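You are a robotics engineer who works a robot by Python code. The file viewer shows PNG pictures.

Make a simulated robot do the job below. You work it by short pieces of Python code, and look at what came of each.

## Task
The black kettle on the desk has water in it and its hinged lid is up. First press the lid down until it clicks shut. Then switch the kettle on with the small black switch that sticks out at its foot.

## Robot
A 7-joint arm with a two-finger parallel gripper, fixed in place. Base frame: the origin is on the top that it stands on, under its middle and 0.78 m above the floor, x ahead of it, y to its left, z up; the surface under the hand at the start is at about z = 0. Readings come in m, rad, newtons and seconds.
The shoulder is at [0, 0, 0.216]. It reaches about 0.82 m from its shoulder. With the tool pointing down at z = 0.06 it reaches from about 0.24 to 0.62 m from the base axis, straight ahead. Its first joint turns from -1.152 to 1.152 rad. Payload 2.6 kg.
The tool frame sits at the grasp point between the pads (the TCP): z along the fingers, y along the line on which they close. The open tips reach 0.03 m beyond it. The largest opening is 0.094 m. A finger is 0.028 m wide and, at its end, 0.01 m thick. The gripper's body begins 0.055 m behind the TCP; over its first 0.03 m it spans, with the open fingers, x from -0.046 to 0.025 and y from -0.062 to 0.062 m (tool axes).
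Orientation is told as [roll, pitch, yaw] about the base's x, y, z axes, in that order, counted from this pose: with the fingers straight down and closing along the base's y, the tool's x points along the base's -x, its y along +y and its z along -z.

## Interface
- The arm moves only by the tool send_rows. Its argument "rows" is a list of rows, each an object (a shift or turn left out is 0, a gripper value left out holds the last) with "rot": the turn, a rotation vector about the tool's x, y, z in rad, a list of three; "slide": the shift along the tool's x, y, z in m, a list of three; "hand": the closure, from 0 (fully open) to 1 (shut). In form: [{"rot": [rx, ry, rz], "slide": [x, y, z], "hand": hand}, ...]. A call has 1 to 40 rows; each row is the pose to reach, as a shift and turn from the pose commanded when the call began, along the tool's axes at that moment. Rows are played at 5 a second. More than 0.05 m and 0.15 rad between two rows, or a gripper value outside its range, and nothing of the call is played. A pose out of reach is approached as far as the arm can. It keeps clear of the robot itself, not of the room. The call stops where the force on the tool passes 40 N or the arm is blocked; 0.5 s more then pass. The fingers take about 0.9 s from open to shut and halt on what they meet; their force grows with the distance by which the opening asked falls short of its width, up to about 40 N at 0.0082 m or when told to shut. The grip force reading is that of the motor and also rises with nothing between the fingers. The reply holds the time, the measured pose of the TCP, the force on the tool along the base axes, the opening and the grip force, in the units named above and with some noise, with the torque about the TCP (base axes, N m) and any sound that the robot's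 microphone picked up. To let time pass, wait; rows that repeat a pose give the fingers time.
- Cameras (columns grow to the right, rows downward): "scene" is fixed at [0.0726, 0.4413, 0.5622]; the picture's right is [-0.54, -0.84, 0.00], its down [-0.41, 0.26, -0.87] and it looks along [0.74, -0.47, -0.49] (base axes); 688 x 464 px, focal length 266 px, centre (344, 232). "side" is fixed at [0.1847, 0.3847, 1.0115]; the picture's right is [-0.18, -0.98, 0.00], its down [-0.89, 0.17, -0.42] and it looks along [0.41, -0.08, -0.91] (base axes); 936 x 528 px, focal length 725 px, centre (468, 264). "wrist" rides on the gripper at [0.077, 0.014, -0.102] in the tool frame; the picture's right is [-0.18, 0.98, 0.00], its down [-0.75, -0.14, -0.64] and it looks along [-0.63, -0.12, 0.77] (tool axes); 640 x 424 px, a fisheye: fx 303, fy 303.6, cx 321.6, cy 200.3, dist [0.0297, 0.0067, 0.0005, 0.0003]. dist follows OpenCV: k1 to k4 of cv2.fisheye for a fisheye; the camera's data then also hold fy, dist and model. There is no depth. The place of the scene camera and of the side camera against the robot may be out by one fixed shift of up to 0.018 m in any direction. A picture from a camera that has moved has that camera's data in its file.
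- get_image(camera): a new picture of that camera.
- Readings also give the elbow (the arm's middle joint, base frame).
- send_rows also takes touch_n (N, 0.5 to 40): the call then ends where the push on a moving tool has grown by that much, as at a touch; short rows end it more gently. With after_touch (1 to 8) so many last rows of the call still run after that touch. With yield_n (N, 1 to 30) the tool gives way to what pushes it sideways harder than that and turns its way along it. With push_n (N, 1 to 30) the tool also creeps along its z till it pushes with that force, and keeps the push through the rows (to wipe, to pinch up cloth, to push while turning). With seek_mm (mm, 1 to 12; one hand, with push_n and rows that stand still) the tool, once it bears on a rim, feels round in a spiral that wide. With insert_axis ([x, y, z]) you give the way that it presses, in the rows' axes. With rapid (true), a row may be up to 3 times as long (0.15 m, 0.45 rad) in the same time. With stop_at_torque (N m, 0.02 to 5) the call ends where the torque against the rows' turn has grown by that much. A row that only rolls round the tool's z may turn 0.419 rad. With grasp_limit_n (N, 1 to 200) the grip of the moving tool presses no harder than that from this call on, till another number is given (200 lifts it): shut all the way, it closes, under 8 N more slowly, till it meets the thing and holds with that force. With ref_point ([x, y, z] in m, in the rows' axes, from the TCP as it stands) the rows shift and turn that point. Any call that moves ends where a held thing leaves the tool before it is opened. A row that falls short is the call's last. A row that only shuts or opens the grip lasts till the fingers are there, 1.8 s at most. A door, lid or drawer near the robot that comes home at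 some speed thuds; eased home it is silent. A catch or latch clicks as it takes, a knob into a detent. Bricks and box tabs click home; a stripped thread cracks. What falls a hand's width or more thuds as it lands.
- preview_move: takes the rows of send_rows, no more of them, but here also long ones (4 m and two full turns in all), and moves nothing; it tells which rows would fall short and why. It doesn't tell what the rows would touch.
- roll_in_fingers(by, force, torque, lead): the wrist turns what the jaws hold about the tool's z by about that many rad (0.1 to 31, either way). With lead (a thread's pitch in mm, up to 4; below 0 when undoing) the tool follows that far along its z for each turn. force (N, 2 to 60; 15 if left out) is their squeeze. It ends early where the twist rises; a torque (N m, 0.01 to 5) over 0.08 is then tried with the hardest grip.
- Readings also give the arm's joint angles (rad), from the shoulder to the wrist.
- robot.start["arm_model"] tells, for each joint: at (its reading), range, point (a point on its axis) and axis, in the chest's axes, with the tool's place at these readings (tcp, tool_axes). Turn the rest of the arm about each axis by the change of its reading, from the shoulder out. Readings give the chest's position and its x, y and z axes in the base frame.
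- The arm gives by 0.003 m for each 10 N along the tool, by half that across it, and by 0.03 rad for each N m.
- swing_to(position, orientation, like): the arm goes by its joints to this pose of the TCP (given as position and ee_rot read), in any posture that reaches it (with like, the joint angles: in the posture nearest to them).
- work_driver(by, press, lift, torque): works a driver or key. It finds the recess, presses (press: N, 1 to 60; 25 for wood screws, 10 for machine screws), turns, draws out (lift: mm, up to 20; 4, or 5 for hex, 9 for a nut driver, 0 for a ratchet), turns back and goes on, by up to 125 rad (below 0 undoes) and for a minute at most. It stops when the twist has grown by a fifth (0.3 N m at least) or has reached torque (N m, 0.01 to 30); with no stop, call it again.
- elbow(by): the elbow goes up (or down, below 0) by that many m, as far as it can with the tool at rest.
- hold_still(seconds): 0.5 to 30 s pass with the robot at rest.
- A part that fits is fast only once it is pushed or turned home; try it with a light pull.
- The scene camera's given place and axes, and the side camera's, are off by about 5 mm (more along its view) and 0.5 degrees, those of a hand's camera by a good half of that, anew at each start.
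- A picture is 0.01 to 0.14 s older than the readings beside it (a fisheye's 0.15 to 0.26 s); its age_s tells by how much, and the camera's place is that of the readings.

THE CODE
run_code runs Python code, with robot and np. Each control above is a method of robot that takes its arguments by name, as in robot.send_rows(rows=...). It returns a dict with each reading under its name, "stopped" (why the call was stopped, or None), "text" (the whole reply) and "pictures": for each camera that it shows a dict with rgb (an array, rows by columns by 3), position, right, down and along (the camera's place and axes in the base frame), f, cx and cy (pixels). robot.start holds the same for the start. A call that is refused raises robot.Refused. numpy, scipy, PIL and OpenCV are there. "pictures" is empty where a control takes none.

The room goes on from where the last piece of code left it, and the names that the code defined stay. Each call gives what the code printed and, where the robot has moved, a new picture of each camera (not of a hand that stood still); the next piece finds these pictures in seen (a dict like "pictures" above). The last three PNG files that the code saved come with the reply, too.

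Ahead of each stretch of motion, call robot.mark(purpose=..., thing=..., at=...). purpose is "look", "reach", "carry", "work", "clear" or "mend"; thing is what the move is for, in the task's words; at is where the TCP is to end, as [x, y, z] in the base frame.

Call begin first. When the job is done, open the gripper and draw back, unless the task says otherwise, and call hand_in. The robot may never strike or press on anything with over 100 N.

Request:
begin()

```text
The code runs in /workdir/runs/start0.
clock: 0.0
position: [0.2944, 0.0234, 0.4471]
ee_rot: [0.0, 0.001, 0.001]
contact_force: [1.3, 0.4, -0.1]
moment: [0.0, 0.01, 0.02]
grip_width: 0.094
finger_force: 0.1
joint angles: [-0.016, -0.061, 0.058, 1.323, -0.909, 2.405, -0.84]
elbow: [0.0095, 0.0045, 0.5289]
chest position: [-0.0008, -0.0004, 0.2173]
chest axes: [[1.0, -0.0002, 0.0], [0.0002, 1.0, 0.0], [0.0, 0.0, 1.0]]
at 0 s; pictures: scene, wrist, side
```

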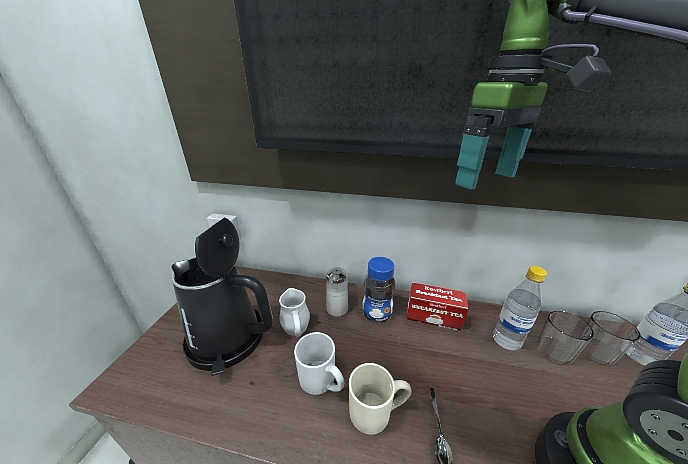

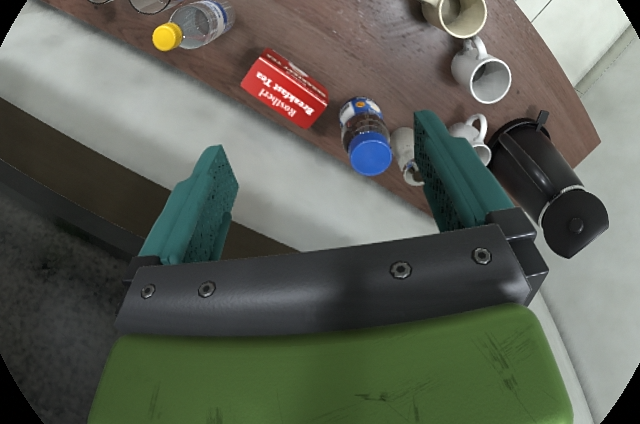

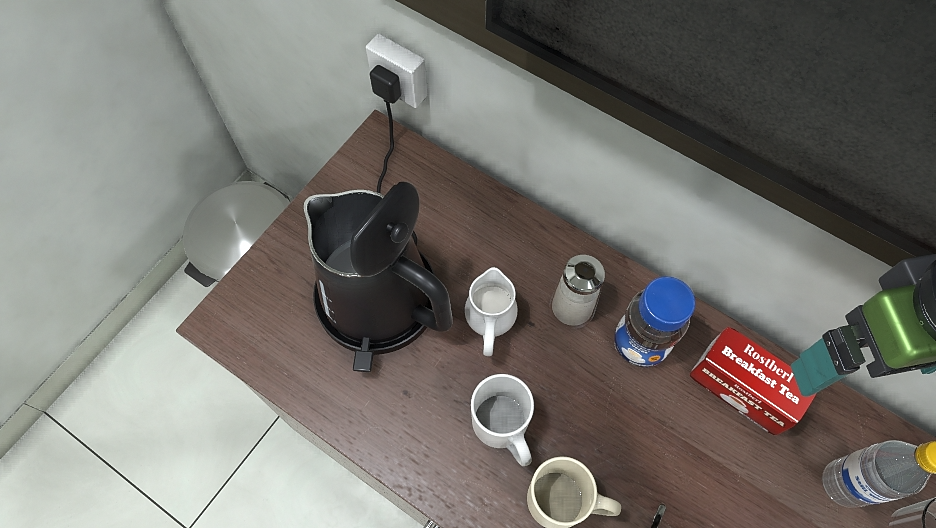

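```python
from PIL import Image
import cv2
print(robot.start.keys())
print(robot.start["arm_model"])
P=robot.start["pictures"]
for k,v in P.items():
    print(k,{a:b for a,b in v.items() if a!='rgb'})
def crop(p,box,s,name,gamma=0.7):
    im=p['rgb'] if isinstance(p,dict) else p
    x0,y0,x1,y1=box
    c=im[y0:y1,x0:x1].astype(np.float32)/255
    c=(c**gamma*255).astype(np.uint8)
    c=cv2.resize(c,None,fx=s,fy=s,interpolation=cv2.INTER_CUBIC)
    Image.fromarray(c).save(name)
    return c
crop(P['scene'],(150,200,310,390),6,'a.png')
crop(P['side'],(280,160,480,390),5,'b.png')
crop(P['wrist'],(470,90,630,280),6,'c.png')
```

```text
dict_keys(['stopped', 'text', 'clock', 'position', 'ee_rot', 'contact_force', 'moment', 'grip_width', 'finger_force', 'joint angles', 'elbow', 'chest position', 'chest axes', 'pictures', 'arm_model'])
{'at': [-0.01606, -0.06144, 0.05672, 1.32226, -0.90897, 2.40437, -0.83898], 'range': [[-1.11701, 1.11701], [-1.46608, 2.05949], [-2.56563, 2.56563], [0.03491, 2.56563], [-2.86234, 2.86234], [-2.86234, 2.86234], [-3.00197, 3.00197]], 'point': [[0.0, 0.0, -0.116], [0.0, 0.0, 0.0], [-0.0057, -0.0001, 0.0928], [0.0086, 0.0017, 0.3111], [0.0944, 0.0082, 0.3679], [0.2946, 0.0229, 0.4321], [0.2946, 0.023, 0.3671]], 'axis': [[0.0, 0.0, -1.0], [-0.016, 0.9999, 0.0], [-0.0614, -0.001, 0.9981], [-0.0726, 0.9974, -0.0035], [0.9498, 0.0702, 0.305], [0.6444, 0.5788, -0.4998], [0.0, 0.0006, -1.0]], 'slides': [False, False, False, False, False, False, False], 'tcp': [0.2946, 0.0231, 0.2321], 'tool_axes': [[-1.0, 0.0002, 0.0], [0.0002, 1.0, 0.0006], [0.0, 0.0006, -1.0]]}
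scene {'position': array([0.0726, 0.4413, 0.5622]), 'right': array([-0.5354, -0.8446,  0.    ]), 'down': array([-0.4134,  0.2621, -0.872 ]), 'along': array([ 0.7365, -0.4669, -0.4895]), 'f': 266.2, 'cx': 344.0, 'cy': 232.0, 'age_s': 0.069}
wrist {'position': array([0.2185, 0.0373, 0.5499]), 'right': array([0.184 , 0.9829, 0.0015]), 'down': array([ 0.7533, -0.1421,  0.6422]), 'along': array([ 0.6315, -0.1171, -0.7666]), 'f': 303.0, 'cx': 321.6, 'cy': 200.3, 'fy': 303.6, 'dist': array([0.0297, 0.0067, 0.0005, 0.0003]), 'model': 'fisheye', 'age_s': 0.175}
side {'position': array([0.1847, 0.3847, 1.0115]), 'right': array([-0.1835, -0.983 ,  0.    ]), 'down': array([-0.8933,  0.1668, -0.4174]), 'along': array([ 0.4103, -0.0766, -0.9087]), 'f': 725.3, 'cx': 468.0, 'cy': 264.0, 'age_s': 0.102}
at 0 s; pictures: a.png, b.png, c.png
```

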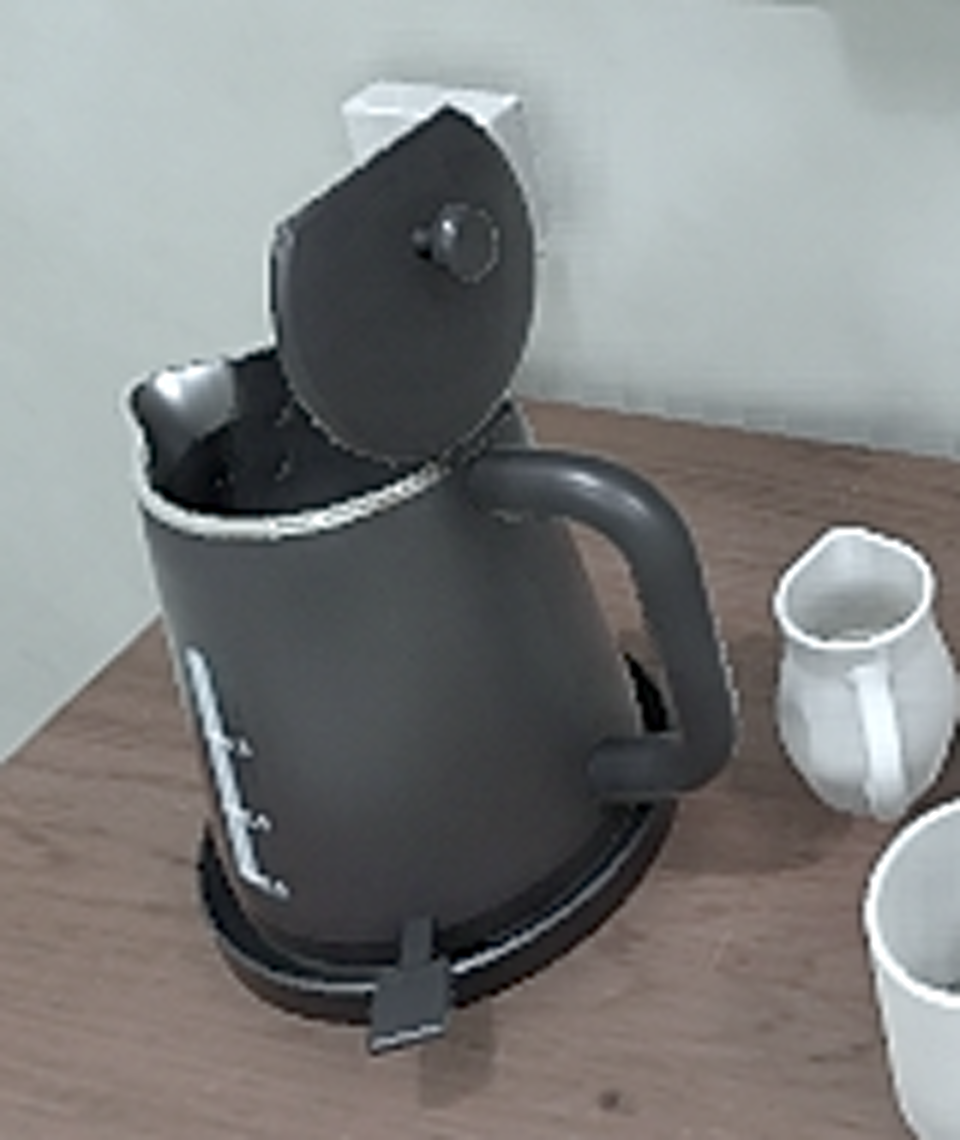

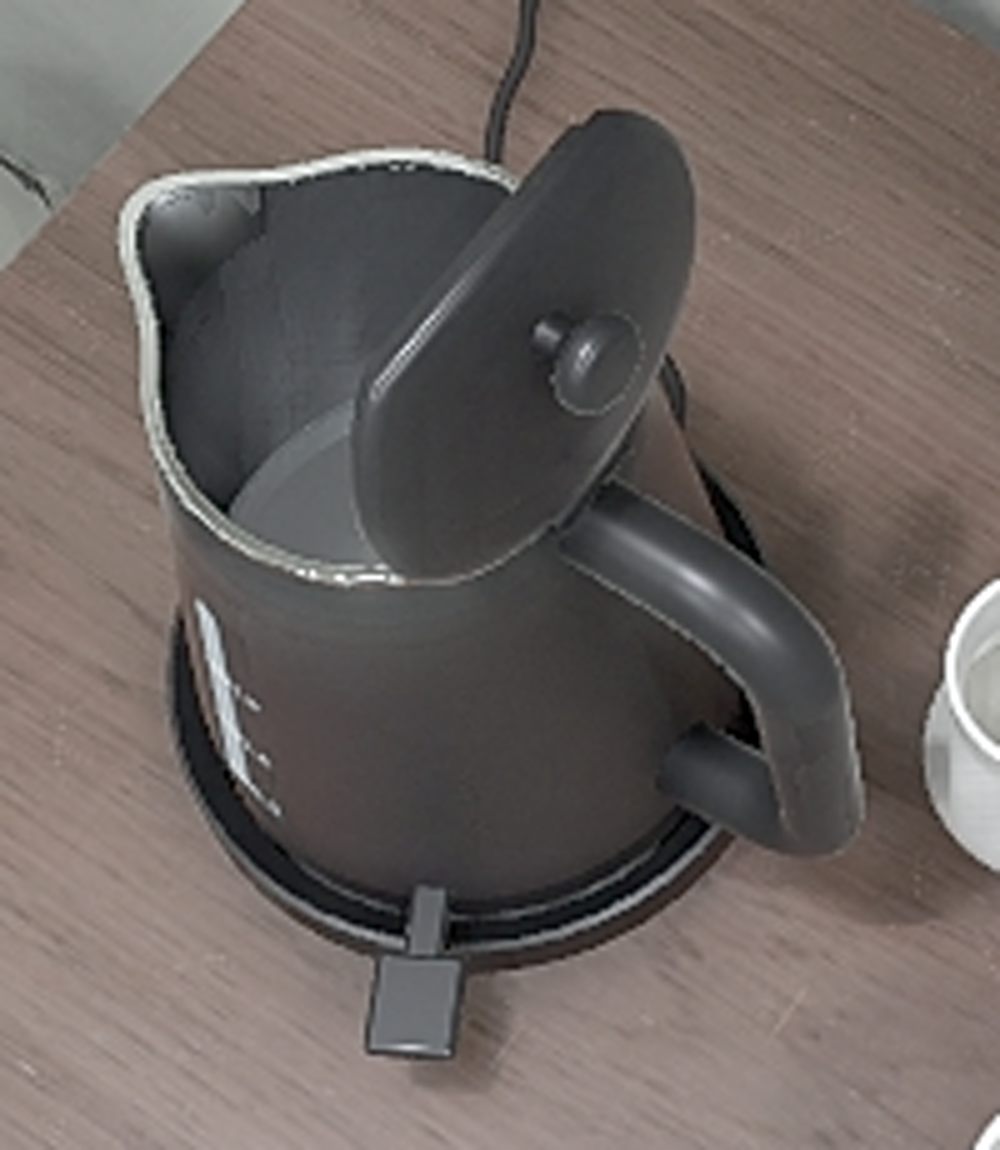

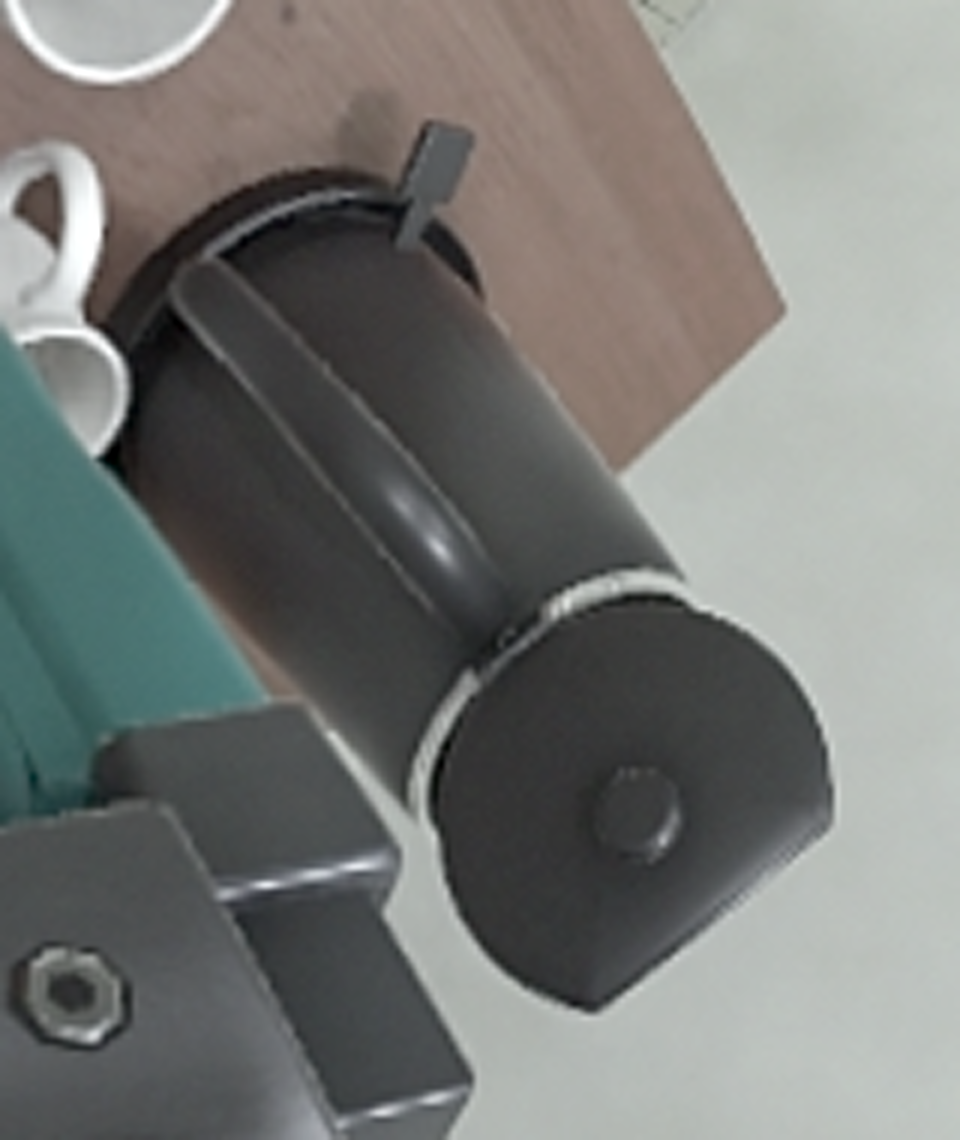

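```python
def ray(p,uv):
    u,v=uv
    if p.get('model')=='fisheye':
        K=np.array([[p['f'],0,p['cx']],[0,p['fy'],p['cy']],[0,0,1.]])
        xy=cv2.fisheye.undistortPoints(np.array([[[u,v]]],float),K,np.array(p['dist'],float))[0,0]
    else:
        xy=[(u-p['cx'])/p['f'],(v-p['cy'])/p['f']]
    d=p['right']*xy[0]+p['down']*xy[1]+p['along']
    return np.array(p['position'],float),d/np.linalg.norm(d)
def proj(p,X):
    X=np.atleast_2d(X)-p['position']
    c=np.stack([X@p['right'],X@p['down'],X@p['along']],1)
    if p.get('model')=='fisheye':
        r=np.hypot(c[:,0],c[:,1]);th=np.arctan2(r,c[:,2]);k=p['dist']
        td=th*(1+k[0]*th**2+k[1]*th**4+k[2]*th**6+k[3]*th**8)
        return np.stack([p['cx']+p['f']*td*c[:,0]/r,p['cy']+p['fy']*td*c[:,1]/r],1)
    return np.stack([p['cx']+p['f']*c[:,0]/c[:,2],p['cy']+p['f']*c[:,1]/c[:,2]],1)
def tri(rs):
    A=np.zeros((3,3));b=np.zeros(3)
    for o,d in rs:
        M=np.eye(3)-np.outer(d,d);A+=M;b+=M@o
    X=np.linalg.solve(A,b)
    return X,[round(float(np.linalg.norm(np.cross(X-o,d))),4) for o,d in rs]
def onz(p,uv,z):
    o,d=ray(p,uv);return o+d*(z-o[2])/d[2]
def un(uv,off,s): return ((uv[0]+.5)/s-.5+off[0],(uv[1]+.5)/s-.5+off[1])
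sc=lambda uv:un(uv,(150,200),6); si=lambda uv:un(uv,(280,160),5); wr=lambda uv:un(uv,(470,90),6)
F={'lidnear':(sc((283,228)),si((372,398)),wr((832,822))),
'lidfar':(sc((447,105)),si((600,115)),wr((592,1012))),
'knob':(sc((467,242)),si((603,365)),wr((637,815))),
'swL':(sc((370,1047)),si((368,1050)),wr((474,130))),
'swR':(sc((445,1027)),si((453,1054)),wr((428,120))),
'swroot':(sc((418,920)),si((430,888)),wr((403,245))),
'hinge':(sc((465,455)),si((580,505)),wr((510,645))),
'desk':((69,404),(177,330),(601,141)),
'bluecap':((381,264),(669,298),(371,157)),
'yellow':((537,271),(932,455),(165,37)),
}
np.set_printoptions(precision=4,suppress=True)
for k,(a,b,c) in F.items():
    r=[ray(P['scene'],a),ray(P['side'],b),ray(P['wrist'],c)]
    print(k,*tri(r),'|',*tri(r[:2]),'|',*tri(r[1:]))
crop(P['scene'],(430,30,630,210),5,'a.png')
crop(P['side'],(770,240,936,420),5,'b.png')
```

```text
lidnear [0.5534 0.4412 0.316 ] [0.0075, 0.0031, 0.0054] | [0.5436 0.4419 0.3283] [0.0021, 0.0021] | [0.554  0.441  0.3097] [0.0008, 0.0008]
lidfar [0.6155 0.3828 0.3149] [0.0083, 0.0035, 0.0059] | [0.6038 0.3851 0.328 ] [0.0025, 0.0025] | [0.6165 0.382  0.3081] [0.001, 0.001]
knob [0.566  0.3919 0.289 ] [0.0077, 0.0029, 0.0055] | [0.5567 0.3937 0.3015] [0.0026, 0.0026] | [0.5664 0.3912 0.2829] [0.0003, 0.0003]
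swL [0.5006 0.4901 0.0277] [0.0086, 0.002, 0.0068] | [0.4911 0.4893 0.0514] [0.0023, 0.0023] | [0.4999 0.4907 0.019 ] [0.0014, 0.0014]
swR [0.4949 0.4669 0.0276] [0.0082, 0.0019, 0.0065] | [0.4863 0.4668 0.0499] [0.0023, 0.0023] | [0.4943 0.4673 0.0195] [0.0013, 0.0013]
swroot [0.5454 0.4669 0.0274] [0.0081, 0.0024, 0.006] | [0.5349 0.4668 0.0499] [0.0022, 0.0022] | [0.5453 0.4673 0.0191] [0.0006, 0.0006]
hinge [0.5763 0.4057 0.2031] [0.0083, 0.0057, 0.0042] | [0.5641 0.4076 0.2181] [0.0048, 0.0048] | [0.574  0.4022 0.201 ] [0.0025, 0.0025]
desk [ 0.6215  0.7474 -0.0122] [0.008, 0.0026, 0.0057] | [0.6104 0.7403 0.0089] [0.003, 0.003] | [ 0.6214  0.7471 -0.0183] [0.0012, 0.0012]
bluecap [0.4762 0.0704 0.161 ] [0.0071, 0.0016, 0.0069] | [0.4726 0.0779 0.1731] [0.0017, 0.0017] | [0.4794 0.0677 0.1466] [0.0013, 0.0013]
yellow [ 0.2291 -0.134   0.2212] [0.0025, 0.0046, 0.0058] | [ 0.2292 -0.1253  0.2262] [0.0, 0.0] | [ 0.2311 -0.182   0.1407] [0.0031, 0.0031]
at 0 s; pictures: a.png, b.png
```

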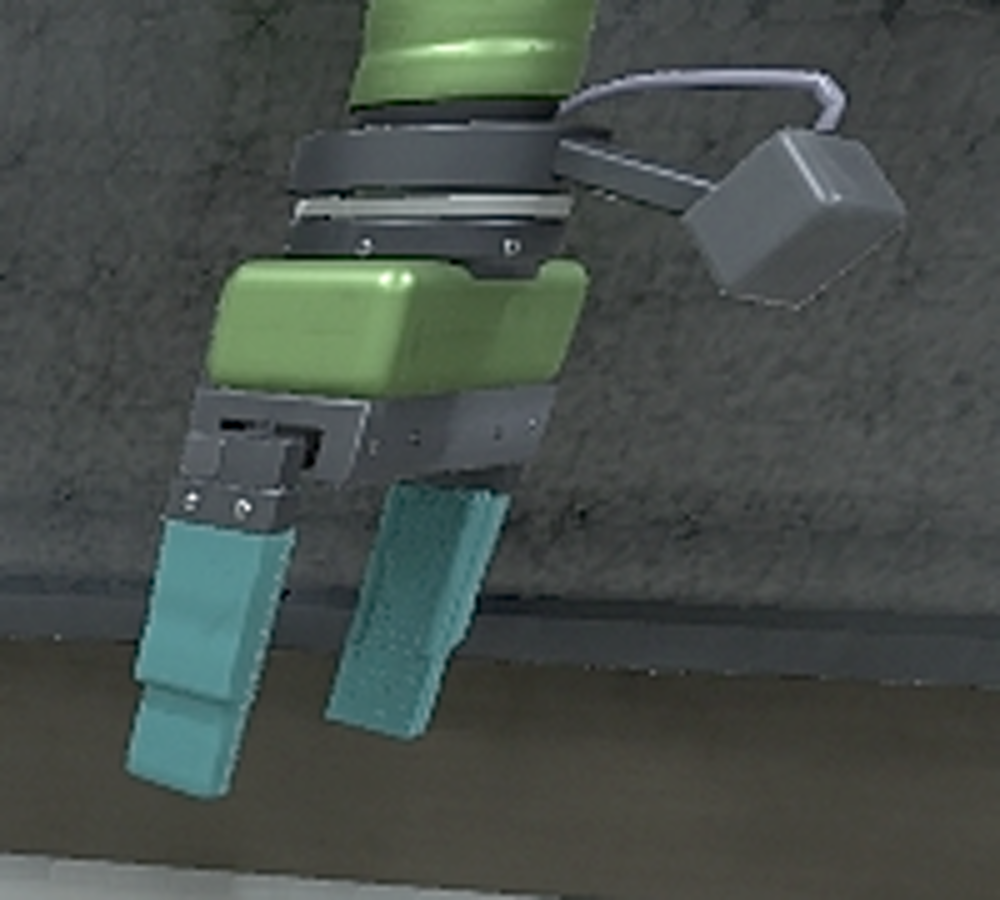

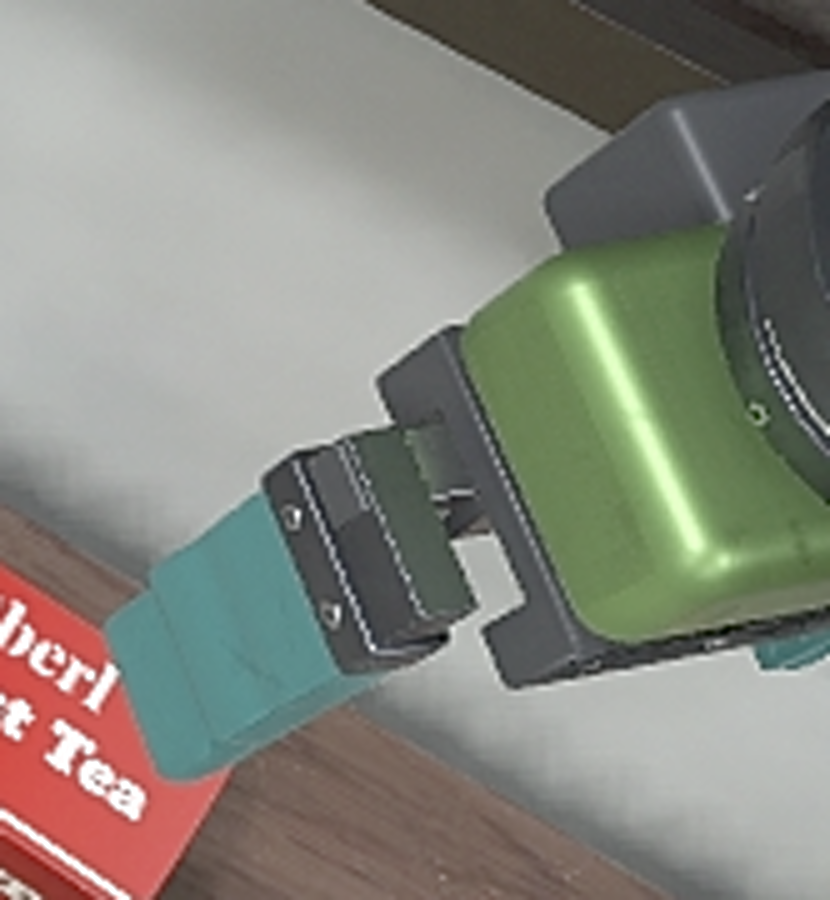

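```python
from scipy.optimize import least_squares
from scipy.spatial.transform import Rotation as Ro
R0=np.diag([-1.,1,-1])
def Rtool(e): return Ro.from_euler('xyz',e).as_matrix()@R0
tcp0=np.array(robot.start['position']);Rt0=Rtool(robot.start['ee_rot'])
s2=lambda uv:un(uv,(430,30),5); i2=lambda uv:un(uv,(770,240),5)
known=[('scene',s2((127,770)),tcp0+Rt0@[-.014,.057,.03]),('scene',s2((213,798)),tcp0+Rt0@[.014,.057,.03]),
('scene',s2((326,717)),tcp0+Rt0@[-.014,-.047,.03]),('scene',s2((412,740)),tcp0+Rt0@[.014,-.047,.03]),
('side',i2((105,625)),tcp0+Rt0@[-.014,.057,.03]),('side',i2((165,778)),tcp0+Rt0@[.014,.057,.03])]
for c,uv,X in known: print(c,uv,proj(P[c],X))
for t in ([.014,.047,.03],[-.014,.047,.03],[.014,-.047,.03],[-.014,-.047,.03],[.014,.057,.03],[.014,-.057,.03]): print(t,proj(P['wrist'],tcp0+Rt0@t))
def adj(p,name,x):
    q=dict(p)
    M=np.stack([p['right'],p['down'],p['along']],1)
    i={'scene':3,'side':9,'wrist':15}[name]
    q['position']=p['position']+M@x[i:i+3]+(x[:3] if name!='wrist' else 0)
    M2=M@Ro.from_rotvec(x[i+3:i+6]).as_matrix()
    q['right'],q['down'],q['along']=M2.T
    return q
obs=[]
for k,(a,b,c) in F.items():
    if k in('yellow','hinge'):continue
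    obs+=[(k,'scene',P['scene'],a,.6),(k,'side',P['side'],b,.8),(k,'wrist',P['wrist'],c,.8)]
def BA(obs,known,zs={'desk':0.0}):
    names=sorted({o[0] for o in obs})
    X0=[tri([ray(o[2],o[3]) for o in obs if o[0]==n])[0] for n in names]
    sig=np.array([.01]*3+[.003,.003,.005]+[.006]*3+[.003,.003,.005]+[.006]*3+[.002,.002,.003]+[.004]*3)
    def res(v):
        x=v[:21];Xs=dict(zip(names,v[21:].reshape(-1,3)))
        r=list(x/sig)
        for n,c,p,uv,s in obs: r+=list((proj(adj(p,c,x),Xs[n])[0]-uv)/s)
        for c,uv,X in known: r+=list((proj(adj(P[c],c,x),X)[0]-uv)/1.2)
        for n,z in zs.items(): r.append((Xs[n][2]-z)/.002)
        return np.array(r)
    s=least_squares(res,np.r_[np.zeros(21),np.ravel(X0)],loss='soft_l1',x_scale=.01)
    print('cost',s.cost,len(s.fun),s.x[:21].reshape(-1,3))
    return s.x[:21],dict(zip(names,s.x[21:].reshape(-1,3)))
cal,Xs=BA(obs,known)
for k,v in Xs.items():print(k,v)
C={k:adj(P[k],k,cal) for k in P}
```

```text
scene (455.0, 183.6) [[459.0821 189.8003]]
scene (472.2, 189.2) [[475.3116 195.4118]]
scene (494.8, 173.0) [[497.5664 178.5061]]
scene (512.0, 177.6) [[513.8057 182.971 ]]
side (790.6, 364.6) [[794.4481 366.6593]]
side (802.6, 395.2) [[806.9004 398.7029]]
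[0.014, 0.047, 0.03] [[412.9473 109.3814]]
[-0.014, 0.047, 0.03] [[414.0718 157.9592]]
[0.014, -0.047, 0.03] [[226.1159 141.3829]]
[-0.014, -0.047, 0.03] [[243.7344 184.3249]]
[0.014, 0.057, 0.03] [[432.6965 107.056 ]]
[0.014, -0.057, 0.03] [[208.9832 145.2385]]
cost 6.7722714606277234 82 [[ 0.0001 -0.0088 -0.0086]
 [ 0.001   0.0005  0.0018]
 [-0.0031  0.0035  0.0016]
 [-0.0005 -0.0002 -0.0001]
 [-0.0021 -0.0011  0.0016]
 [ 0.0022 -0.0004  0.0006]
 [-0.0027  0.0038 -0.0009]]
bluecap [0.4694 0.0702 0.164 ]
desk [ 0.6095  0.7311 -0.0006]
knob [0.5561 0.3841 0.2913]
lidfar [0.6043 0.3752 0.3166]
lidnear [0.5438 0.4324 0.3176]
swL [0.4912 0.4805 0.0385]
swR [0.4858 0.4578 0.0382]
swroot [0.5348 0.4578 0.0379]
at 0 s; pictures: none, as the robot has not moved
```

```python
rim_si=[si(u) for u in [(152,400),(160,450),(185,495),(230,535),(290,565),(350,577),(400,580),(330,165),(400,156),(450,162),(500,180)]]
rim_sc=[sc(u) for u in [(145,495),(175,518),(230,530),(290,526),(350,510),(400,490),(435,470)]]
rim_wr=[wr(u) for u in [(420,790),(435,735),(470,680),(560,605),(620,582),(670,585)]]
def circ_res(v,sets):
    r=[]
    for p,pts in sets:
        for uv in pts:
            X=onz(p,uv,v[2]);r.append(np.hypot(*(X[:2]-v[:2]))-v[3])
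    return np.array(r)
s=least_squares(circ_res,[.6,.44,.2,.06],args=([(C['side'],rim_si),(C['scene'],rim_sc),(C['wrist'],rim_wr)],))
print('rim',s.x,np.abs(s.fun).max());rim=s.x
def T3(a=None,b=None,c=None):
    return tri([ray(C[k],u) for k,u in zip(('scene','side','wrist'),(a,b,c)) if u is not None])
print('spout',T3(sc((130,392)),si((133,197))))
print('hinge',T3(sc((462,455)),si((585,500)),wr((510,645))))
print('knobroot',T3(sc((424,240)),si((547,337))))
print('handle bottom',T3(sc((700,770)),si((825,825)),wr((205,280))))
print('sw pad inner',T3(sc((378,985)),si((381,957)),wr((452,203))),T3(sc((448,962)),si((462,960)),wr((403,195))))
base_si=[si(u) for u in [(175,680),(185,760),(240,860),(320,920),(390,942),(500,945),(600,922),(680,870)]]
base_sc=[sc(u) for u in [(205,880),(230,940),(290,982),(350,988),(480,965),(560,920),(630,850)]]
base_wr=[wr(u) for u in [(150,330),(250,225),(310,200),(370,195)]]
s=least_squares(circ_res,[.6,.44,.02,.08],args=([(C['side'],base_si),(C['scene'],base_sc),(C['wrist'],base_wr)],))
print('base',s.x,np.abs(s.fun).max())
print('desk back',onz(C['side'],(376,110),0),onz(C['side'],(870,400),0))
print('jug',T3((292,297),(492,294)),'mug',T3((314,349),(503,404),(490,81)),'mug2',T3((371,384),(563,493)))
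print('socket',T3((235,216),(424,58)))
print('TV corner',T3((257,148),(487,28)))
```

```text
rim [0.6095 0.4378 0.2092 0.0578] 0.0011600545034338577
spout (array([0.67  , 0.4946, 0.2051]), [0.0002, 0.0002])
hinge (array([0.5664, 0.3977, 0.2078]), [0.004, 0.004, 0.0036])
knobroot (array([0.5658, 0.3953, 0.2901]), [0.0003, 0.0003])
handle bottom (array([0.5217, 0.3511, 0.0666]), [0.0032, 0.0039, 0.0014])
sw pad inner (array([0.5168, 0.4744, 0.0386]), [0.0014, 0.0004, 0.0015]) (array([0.5127, 0.452 , 0.0376]), [0.0006, 0.0006, 0.0011])
base [0.6048 0.4375 0.0236 0.0868] 0.002213199811070349
desk back [0.9446 0.3931 0.    ] [ 0.3258 -0.2207  0.    ]
jug (array([0.5384, 0.2793, 0.1075]), [0.0003, 0.0003]) mug (array([0.3951, 0.2942, 0.0912]), [0.0011, 0.0011, 0.0003]) mug2 (array([0.2741, 0.2465, 0.1016]), [0.0008, 0.0008])
socket (array([0.8772, 0.3136, 0.1905]), [0.0024, 0.0024])
TV corner (array([0.7093, 0.2601, 0.4191]), [0.0013, 0.0013])
at 0 s; pictures: none, as the robot has not moved
```

```python
def Rdir(az,dip):
    return Ro.from_euler('xyz',[0,-np.radians(90-dip),np.radians(az)]).as_matrix()@R0
cmd=[tcp0.copy(),Rt0.copy()]
def mkrows(poses,hands=None,frm=None):
    p0,R_=frm or cmd
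    rows=[]
    for i,(p,R) in enumerate(poses):
        r={'slide':(R_.T@(p-p0)).tolist(),'rot':Ro.from_matrix(R_.T@R).as_rotvec().tolist()}
        if hands is not None:r['hand']=float(hands[i])
        rows.append(r)
    return rows
def slerp(Ra,Rb,s): return Ra@Ro.from_rotvec(s*Ro.from_matrix(Ra.T@Rb).as_rotvec()).as_matrix()
ss=lambda t:t*t*(3-2*t)
U=np.array([np.cos(np.radians(45)),np.sin(np.radians(45)),0]);Z=np.array([0,0,1.]);V=np.cross(Z,U)
Rl=Rdir(42,30)
print(Rl)
knob=Xs['knob']
pre=knob-0.045*U+0.012*Z-Rl@[0,0,.03]
n=14
appr=[(tcp0+(pre-tcp0)*ss(t),slerp(Rt0,Rl,ss(t))) for t in np.arange(1,n+1)/n]
endp=np.array([.6215,.4505,.228])-Rl@[.014,0,.03]
Rs=Rdir(25,58)
swp=np.array([.499,.467,.025])-Rs@[.014,0,.03]
print(pre,endp,swp)
print(robot.preview_move(rows=mkrows(appr+[(endp,Rl),(pre,Rl),(swp+.1*Z,Rs),(swp,Rs)]))['text'])
```

```text
[[-0.3716 -0.6691  0.6436]
 [-0.3346  0.7431  0.5795]
 [-0.866   0.     -0.5   ]]
[0.5049 0.3349 0.3183] [0.6074 0.4378 0.2551] [0.4954 0.4653 0.0579]
every row is in reach
at 0 s; pictures: scene, wrist, side
```

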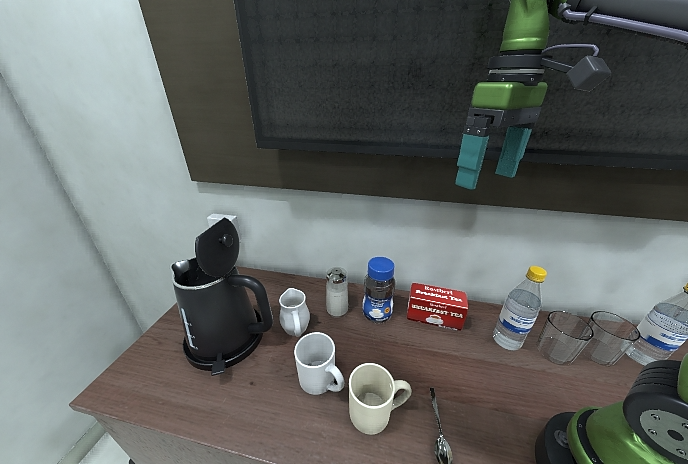

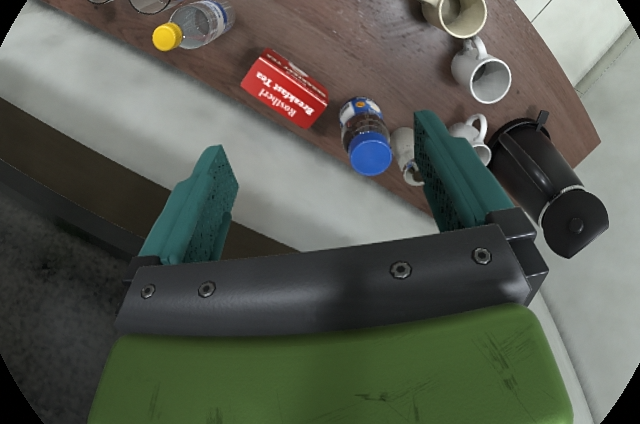

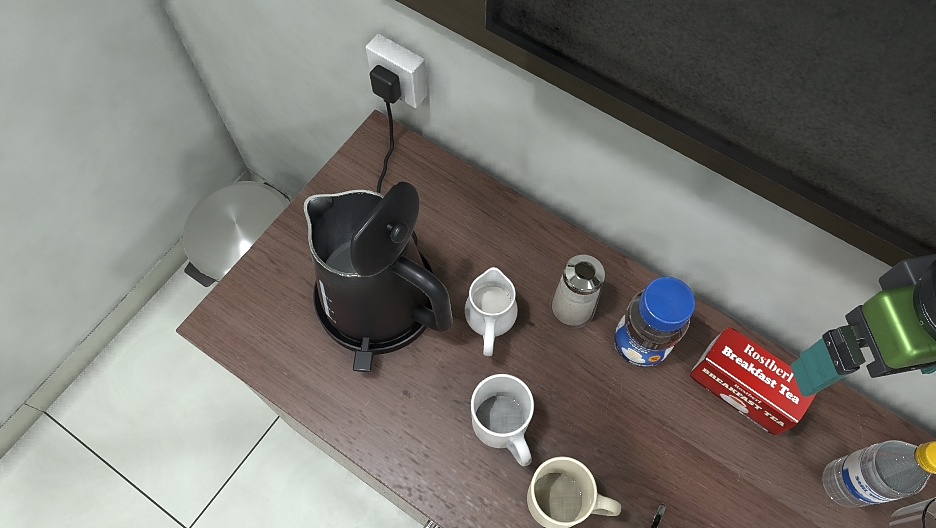

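```python
def go(poses,hands=None,**kw):
    r=robot.send_rows(rows=mkrows(poses,hands),**kw)
    print(r['text'])
    if r['stopped'] is None: cmd[:]=[poses[-1][0].copy(),poses[-1][1].copy()]
    else: cmd[:]=[np.array(r['position']),Rtool(r['ee_rot'])]
    print('stopped:',r['stopped'],'aim',poses[-1][0])
    return r
pre=knob-0.035*U+0.010*Z-Rl@[0,0,.03]
ts=np.arange(1,n+1)/n
appr=[(tcp0+(pre-tcp0)*ss(t),slerp(Rt0,Rl,ss(t))) for t in ts]
robot.mark(purpose="reach",thing="kettle lid",at=pre.tolist())
r1=go(appr,np.minimum(1,ts*1.6))
```

```text
clock: 3.3
position: [0.5125, 0.34, 0.3177]
ee_rot: [0.001, -1.049, 0.728]
contact_force: [-0.6, 0.3, -0.4]
moment: [0.04, -0.01, -0.01]
grip_width: 0.0
finger_force: 29.8
joint angles: [-0.215, 0.414, 0.424, 1.517, 0.051, 0.243, -0.374]
elbow: [0.1407, 0.0435, 0.4911]
joints allow a turn about the tool's z of: [4.363, -3.491]
chest position: [-0.0008, -0.0004, 0.2173]
chest axes: [[1.0, 0.0, 0.0], [0.0, 1.0, 0.0], [0.0, 0.0, 1.0]]
stopped: None aim [0.512  0.342  0.3163]
at 3 s; pictures: scene, wrist, side
```

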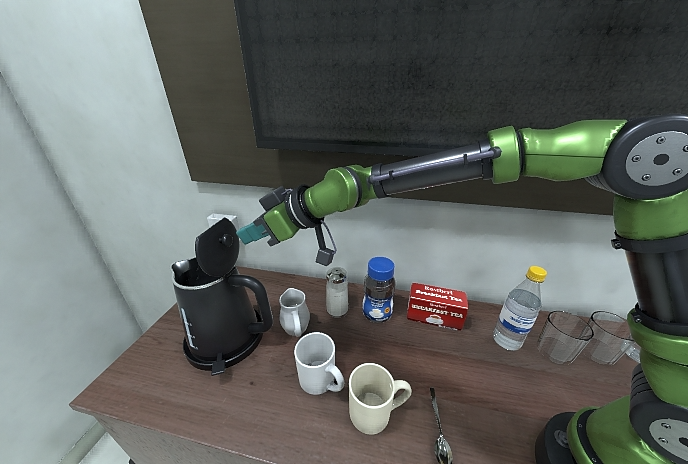

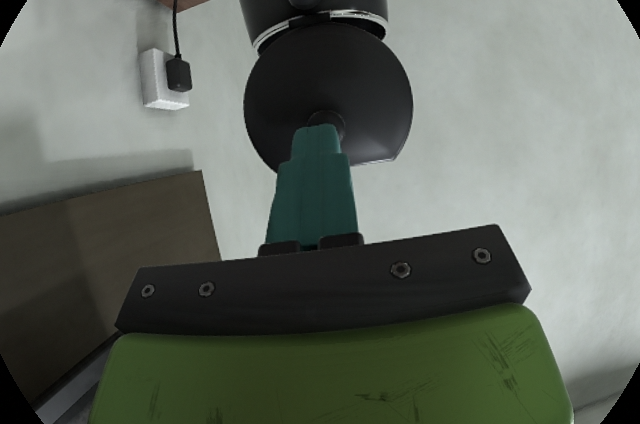

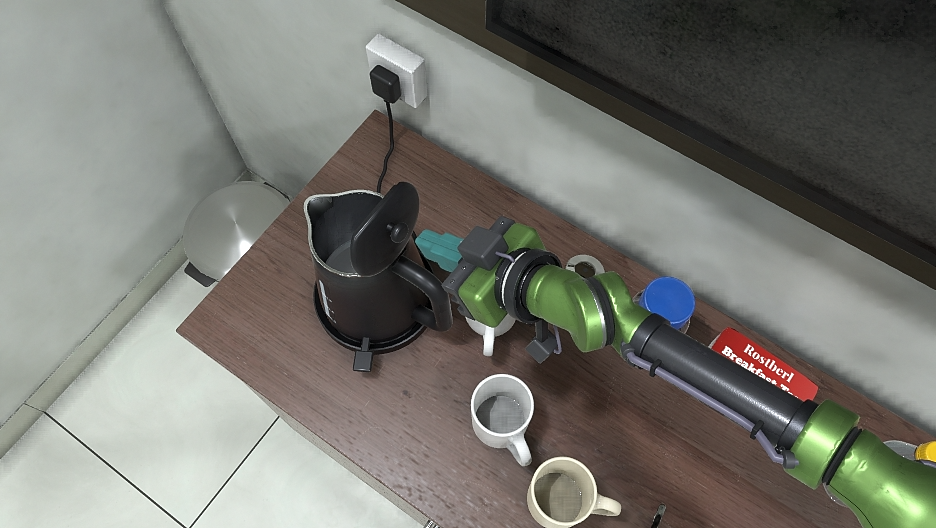

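```python
P1=dict(seen)
tcp1=np.array(r1['position']);Rt1=Rtool(r1['ee_rot'])
def over(p,name,box,s,fn,pts,gamma=0.6):
    c=crop(p,box,s,fn,gamma).copy()
    q=adj(p,name,cal)
    for X in pts:
        u=proj(q,X)[0]
        cv2.circle(c,(int((u[0]-box[0]+.5)*s),int((u[1]-box[1]+.5)*s)),3,(255,0,0),-1)
    Image.fromarray(c).save(fn)
pts=[tcp1+Rt1@[a,b,.03] for a in(-.014,.014) for b in(-.01,.01)]+[Xs[k] for k in('knob','lidnear','lidfar')]+[np.array([rim[0]+rim[3]*np.cos(a),rim[1]+rim[3]*np.sin(a),rim[2]]) for a in np.radians(np.arange(0,360,15))]
over(P1['scene'],'scene',(165,205,285,305),8,'a.png',pts)
over(P1['side'],'side',(295,170,475,300),6,'b.png',pts)
over(P1['wrist'],'wrist',(225,0,435,200),5,'c.png',pts)
```

```text
at 3 s; pictures: a.png, b.png, c.png
```

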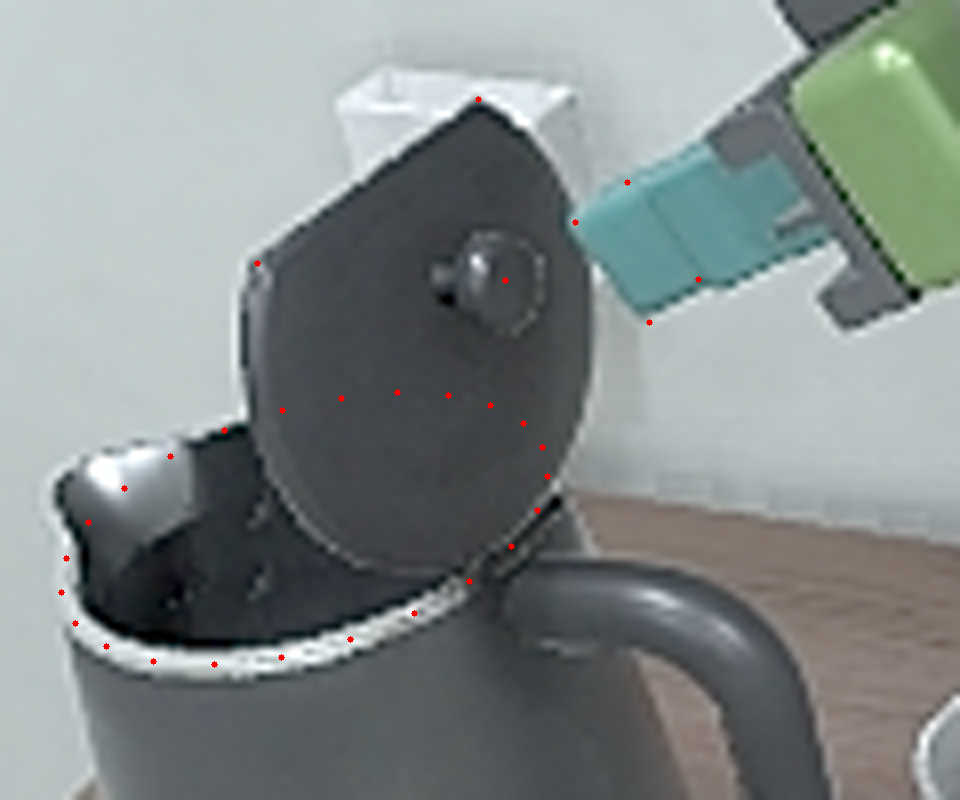

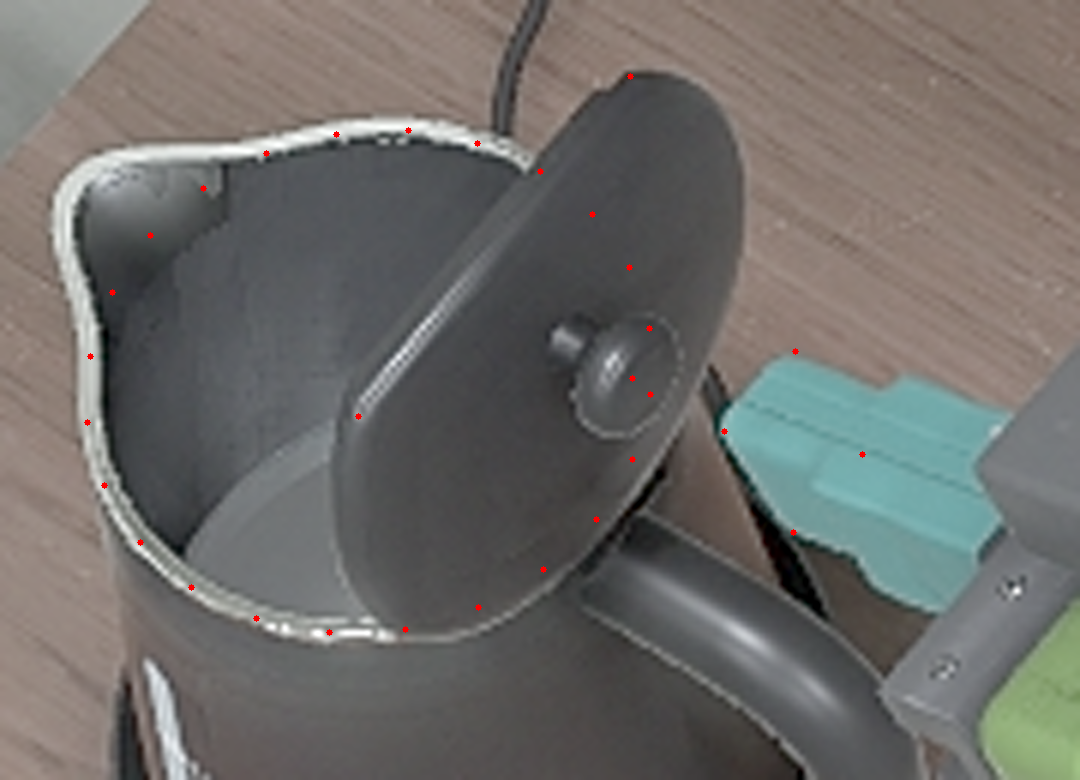

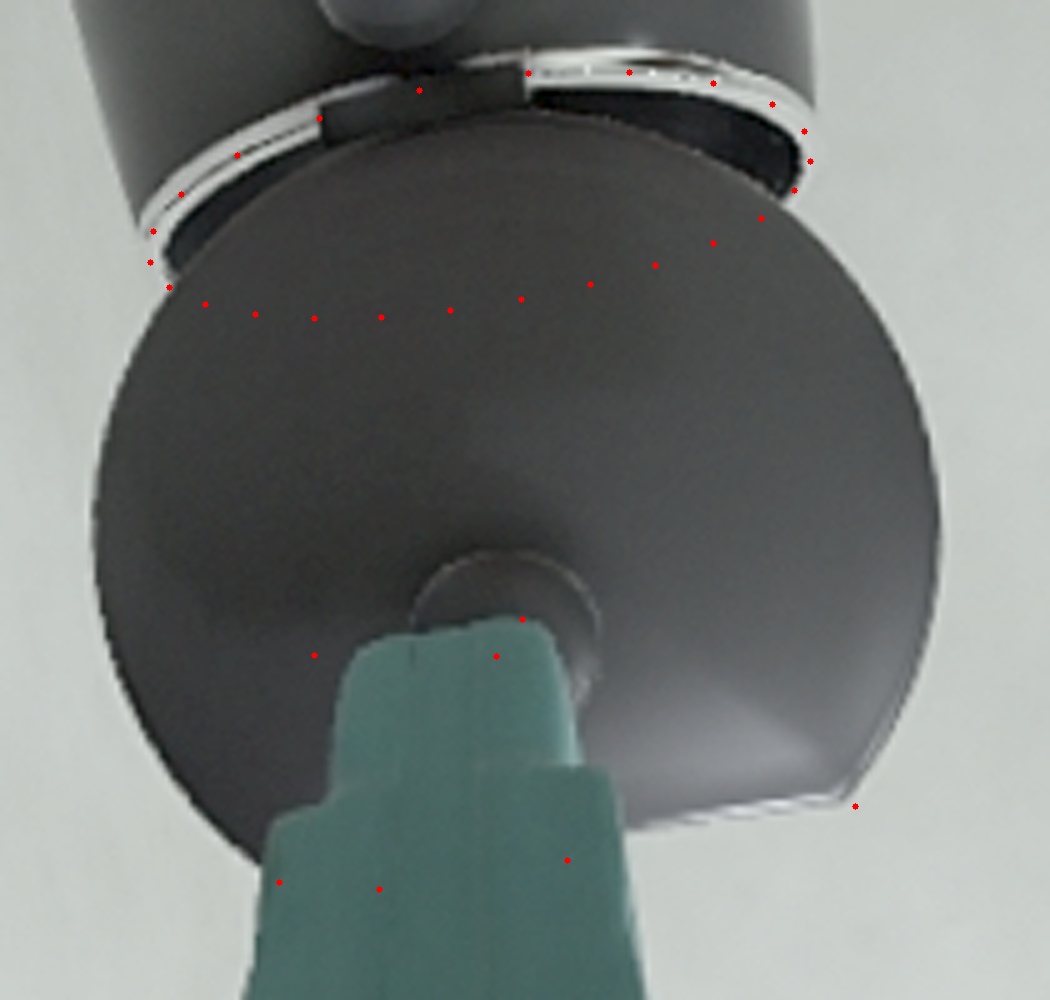

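```python
H=np.array([rim[0],rim[1],.211])-.058*U+0.0005*V
E=np.array([.013,0,.029])
def Ttop(d):
    d=np.radians(d);u,z=-.022,.081
    return H+U*(u*np.cos(d)+z*np.sin(d))+Z*(-u*np.sin(d)+z*np.cos(d))
e0=cmd[0]+Rl@E
pts=[e0+(Ttop(0)-e0)*t for t in np.arange(1,8)/7]+[Ttop(d) for d in np.arange(3,88,3)]
poses=[(p-Rl@E,Rl) for p in pts]
print(e0,Ttop(0),Ttop(87),len(poses))
robot.mark(purpose="work",thing="kettle lid",at=poses[-1][0].tolist())
r2=go(poses,touch_n=4.5)
print(np.array(r2['position'])+Rtool(r2['ee_rot'])@E)
```

```text
[0.5258 0.3544 0.2906] [0.5526 0.3815 0.292 ] [0.6246 0.4535 0.2372] 36
clock: 11.6
position: [0.6113, 0.4397, 0.2673]
ee_rot: [-0.001, -1.059, 0.728]
contact_force: [1.1, 0.3, 1.1]
moment: [0.02, -0.05, 0.0]
grip_width: 0.0
finger_force: 30.2
joint angles: [-0.517, 0.958, 0.204, 0.731, -0.124, 0.475, -0.311]
elbow: [0.2313, 0.1381, 0.3704]
joints allow a turn about the tool's z of: [3.84, -2.967]
chest position: [-0.0008, -0.0004, 0.2173]
chest axes: [[1.0, 0.0, 0.0], [0.0, 1.0, 0.0], [0.0, 0.0, 1.0]]
heard: click
stopped in row 36: the force on the tool changed by as much as was asked; the commanded pose now lies on the row's line, as far along as the tool got
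stopped: stopped in row 36: the force on the tool changed by as much as was asked; the commanded pose now lies on the row's line, as far along as the tool got aim [0.6107 0.441  0.263 ]
[0.6254 0.4523 0.2418]
at 12 s; pictures: scene, wrist, side
```

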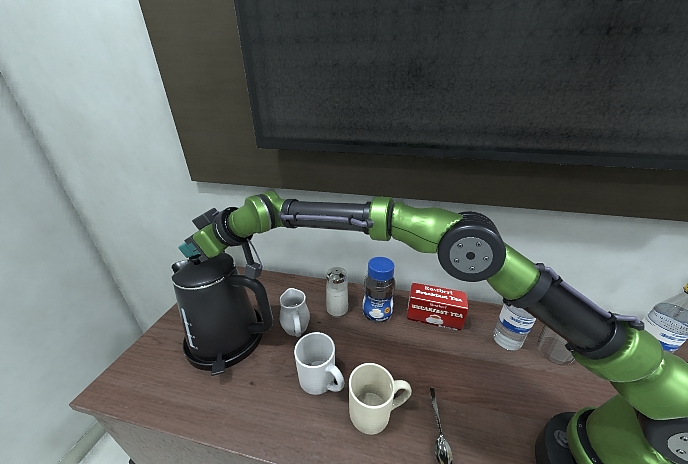

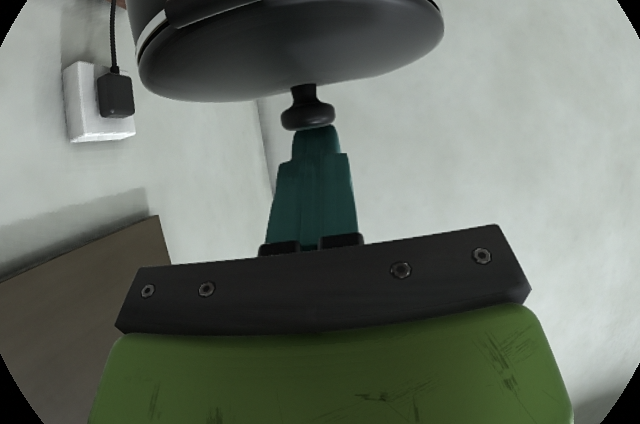

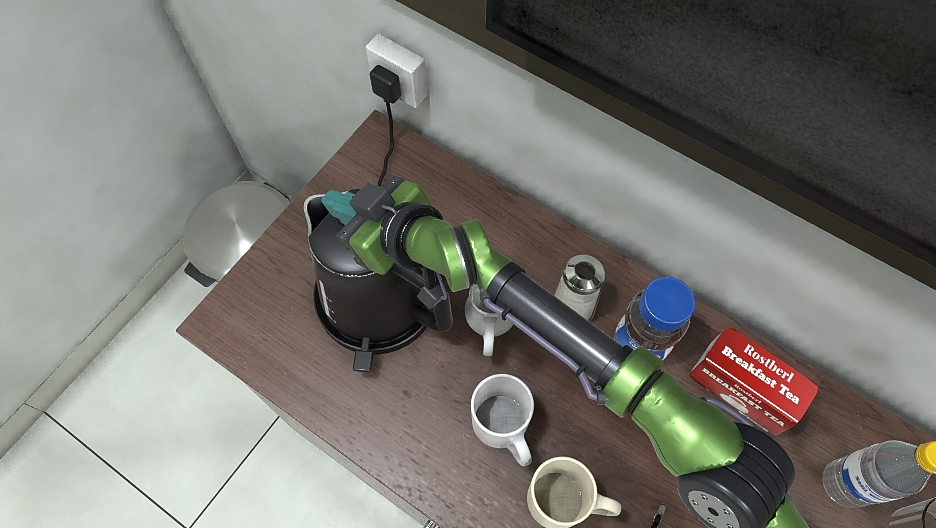

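```python
P2=dict(seen)
crop(P2['scene'],(160,210,290,385),6,'a.png',.6)
crop(P2['side'],(290,170,480,385),5,'b.png',.6)
crop(P2['wrist'],(110,0,460,180),3,'c.png',.6)
```

```text
at 12 s; pictures: a.png, b.png, c.png
```

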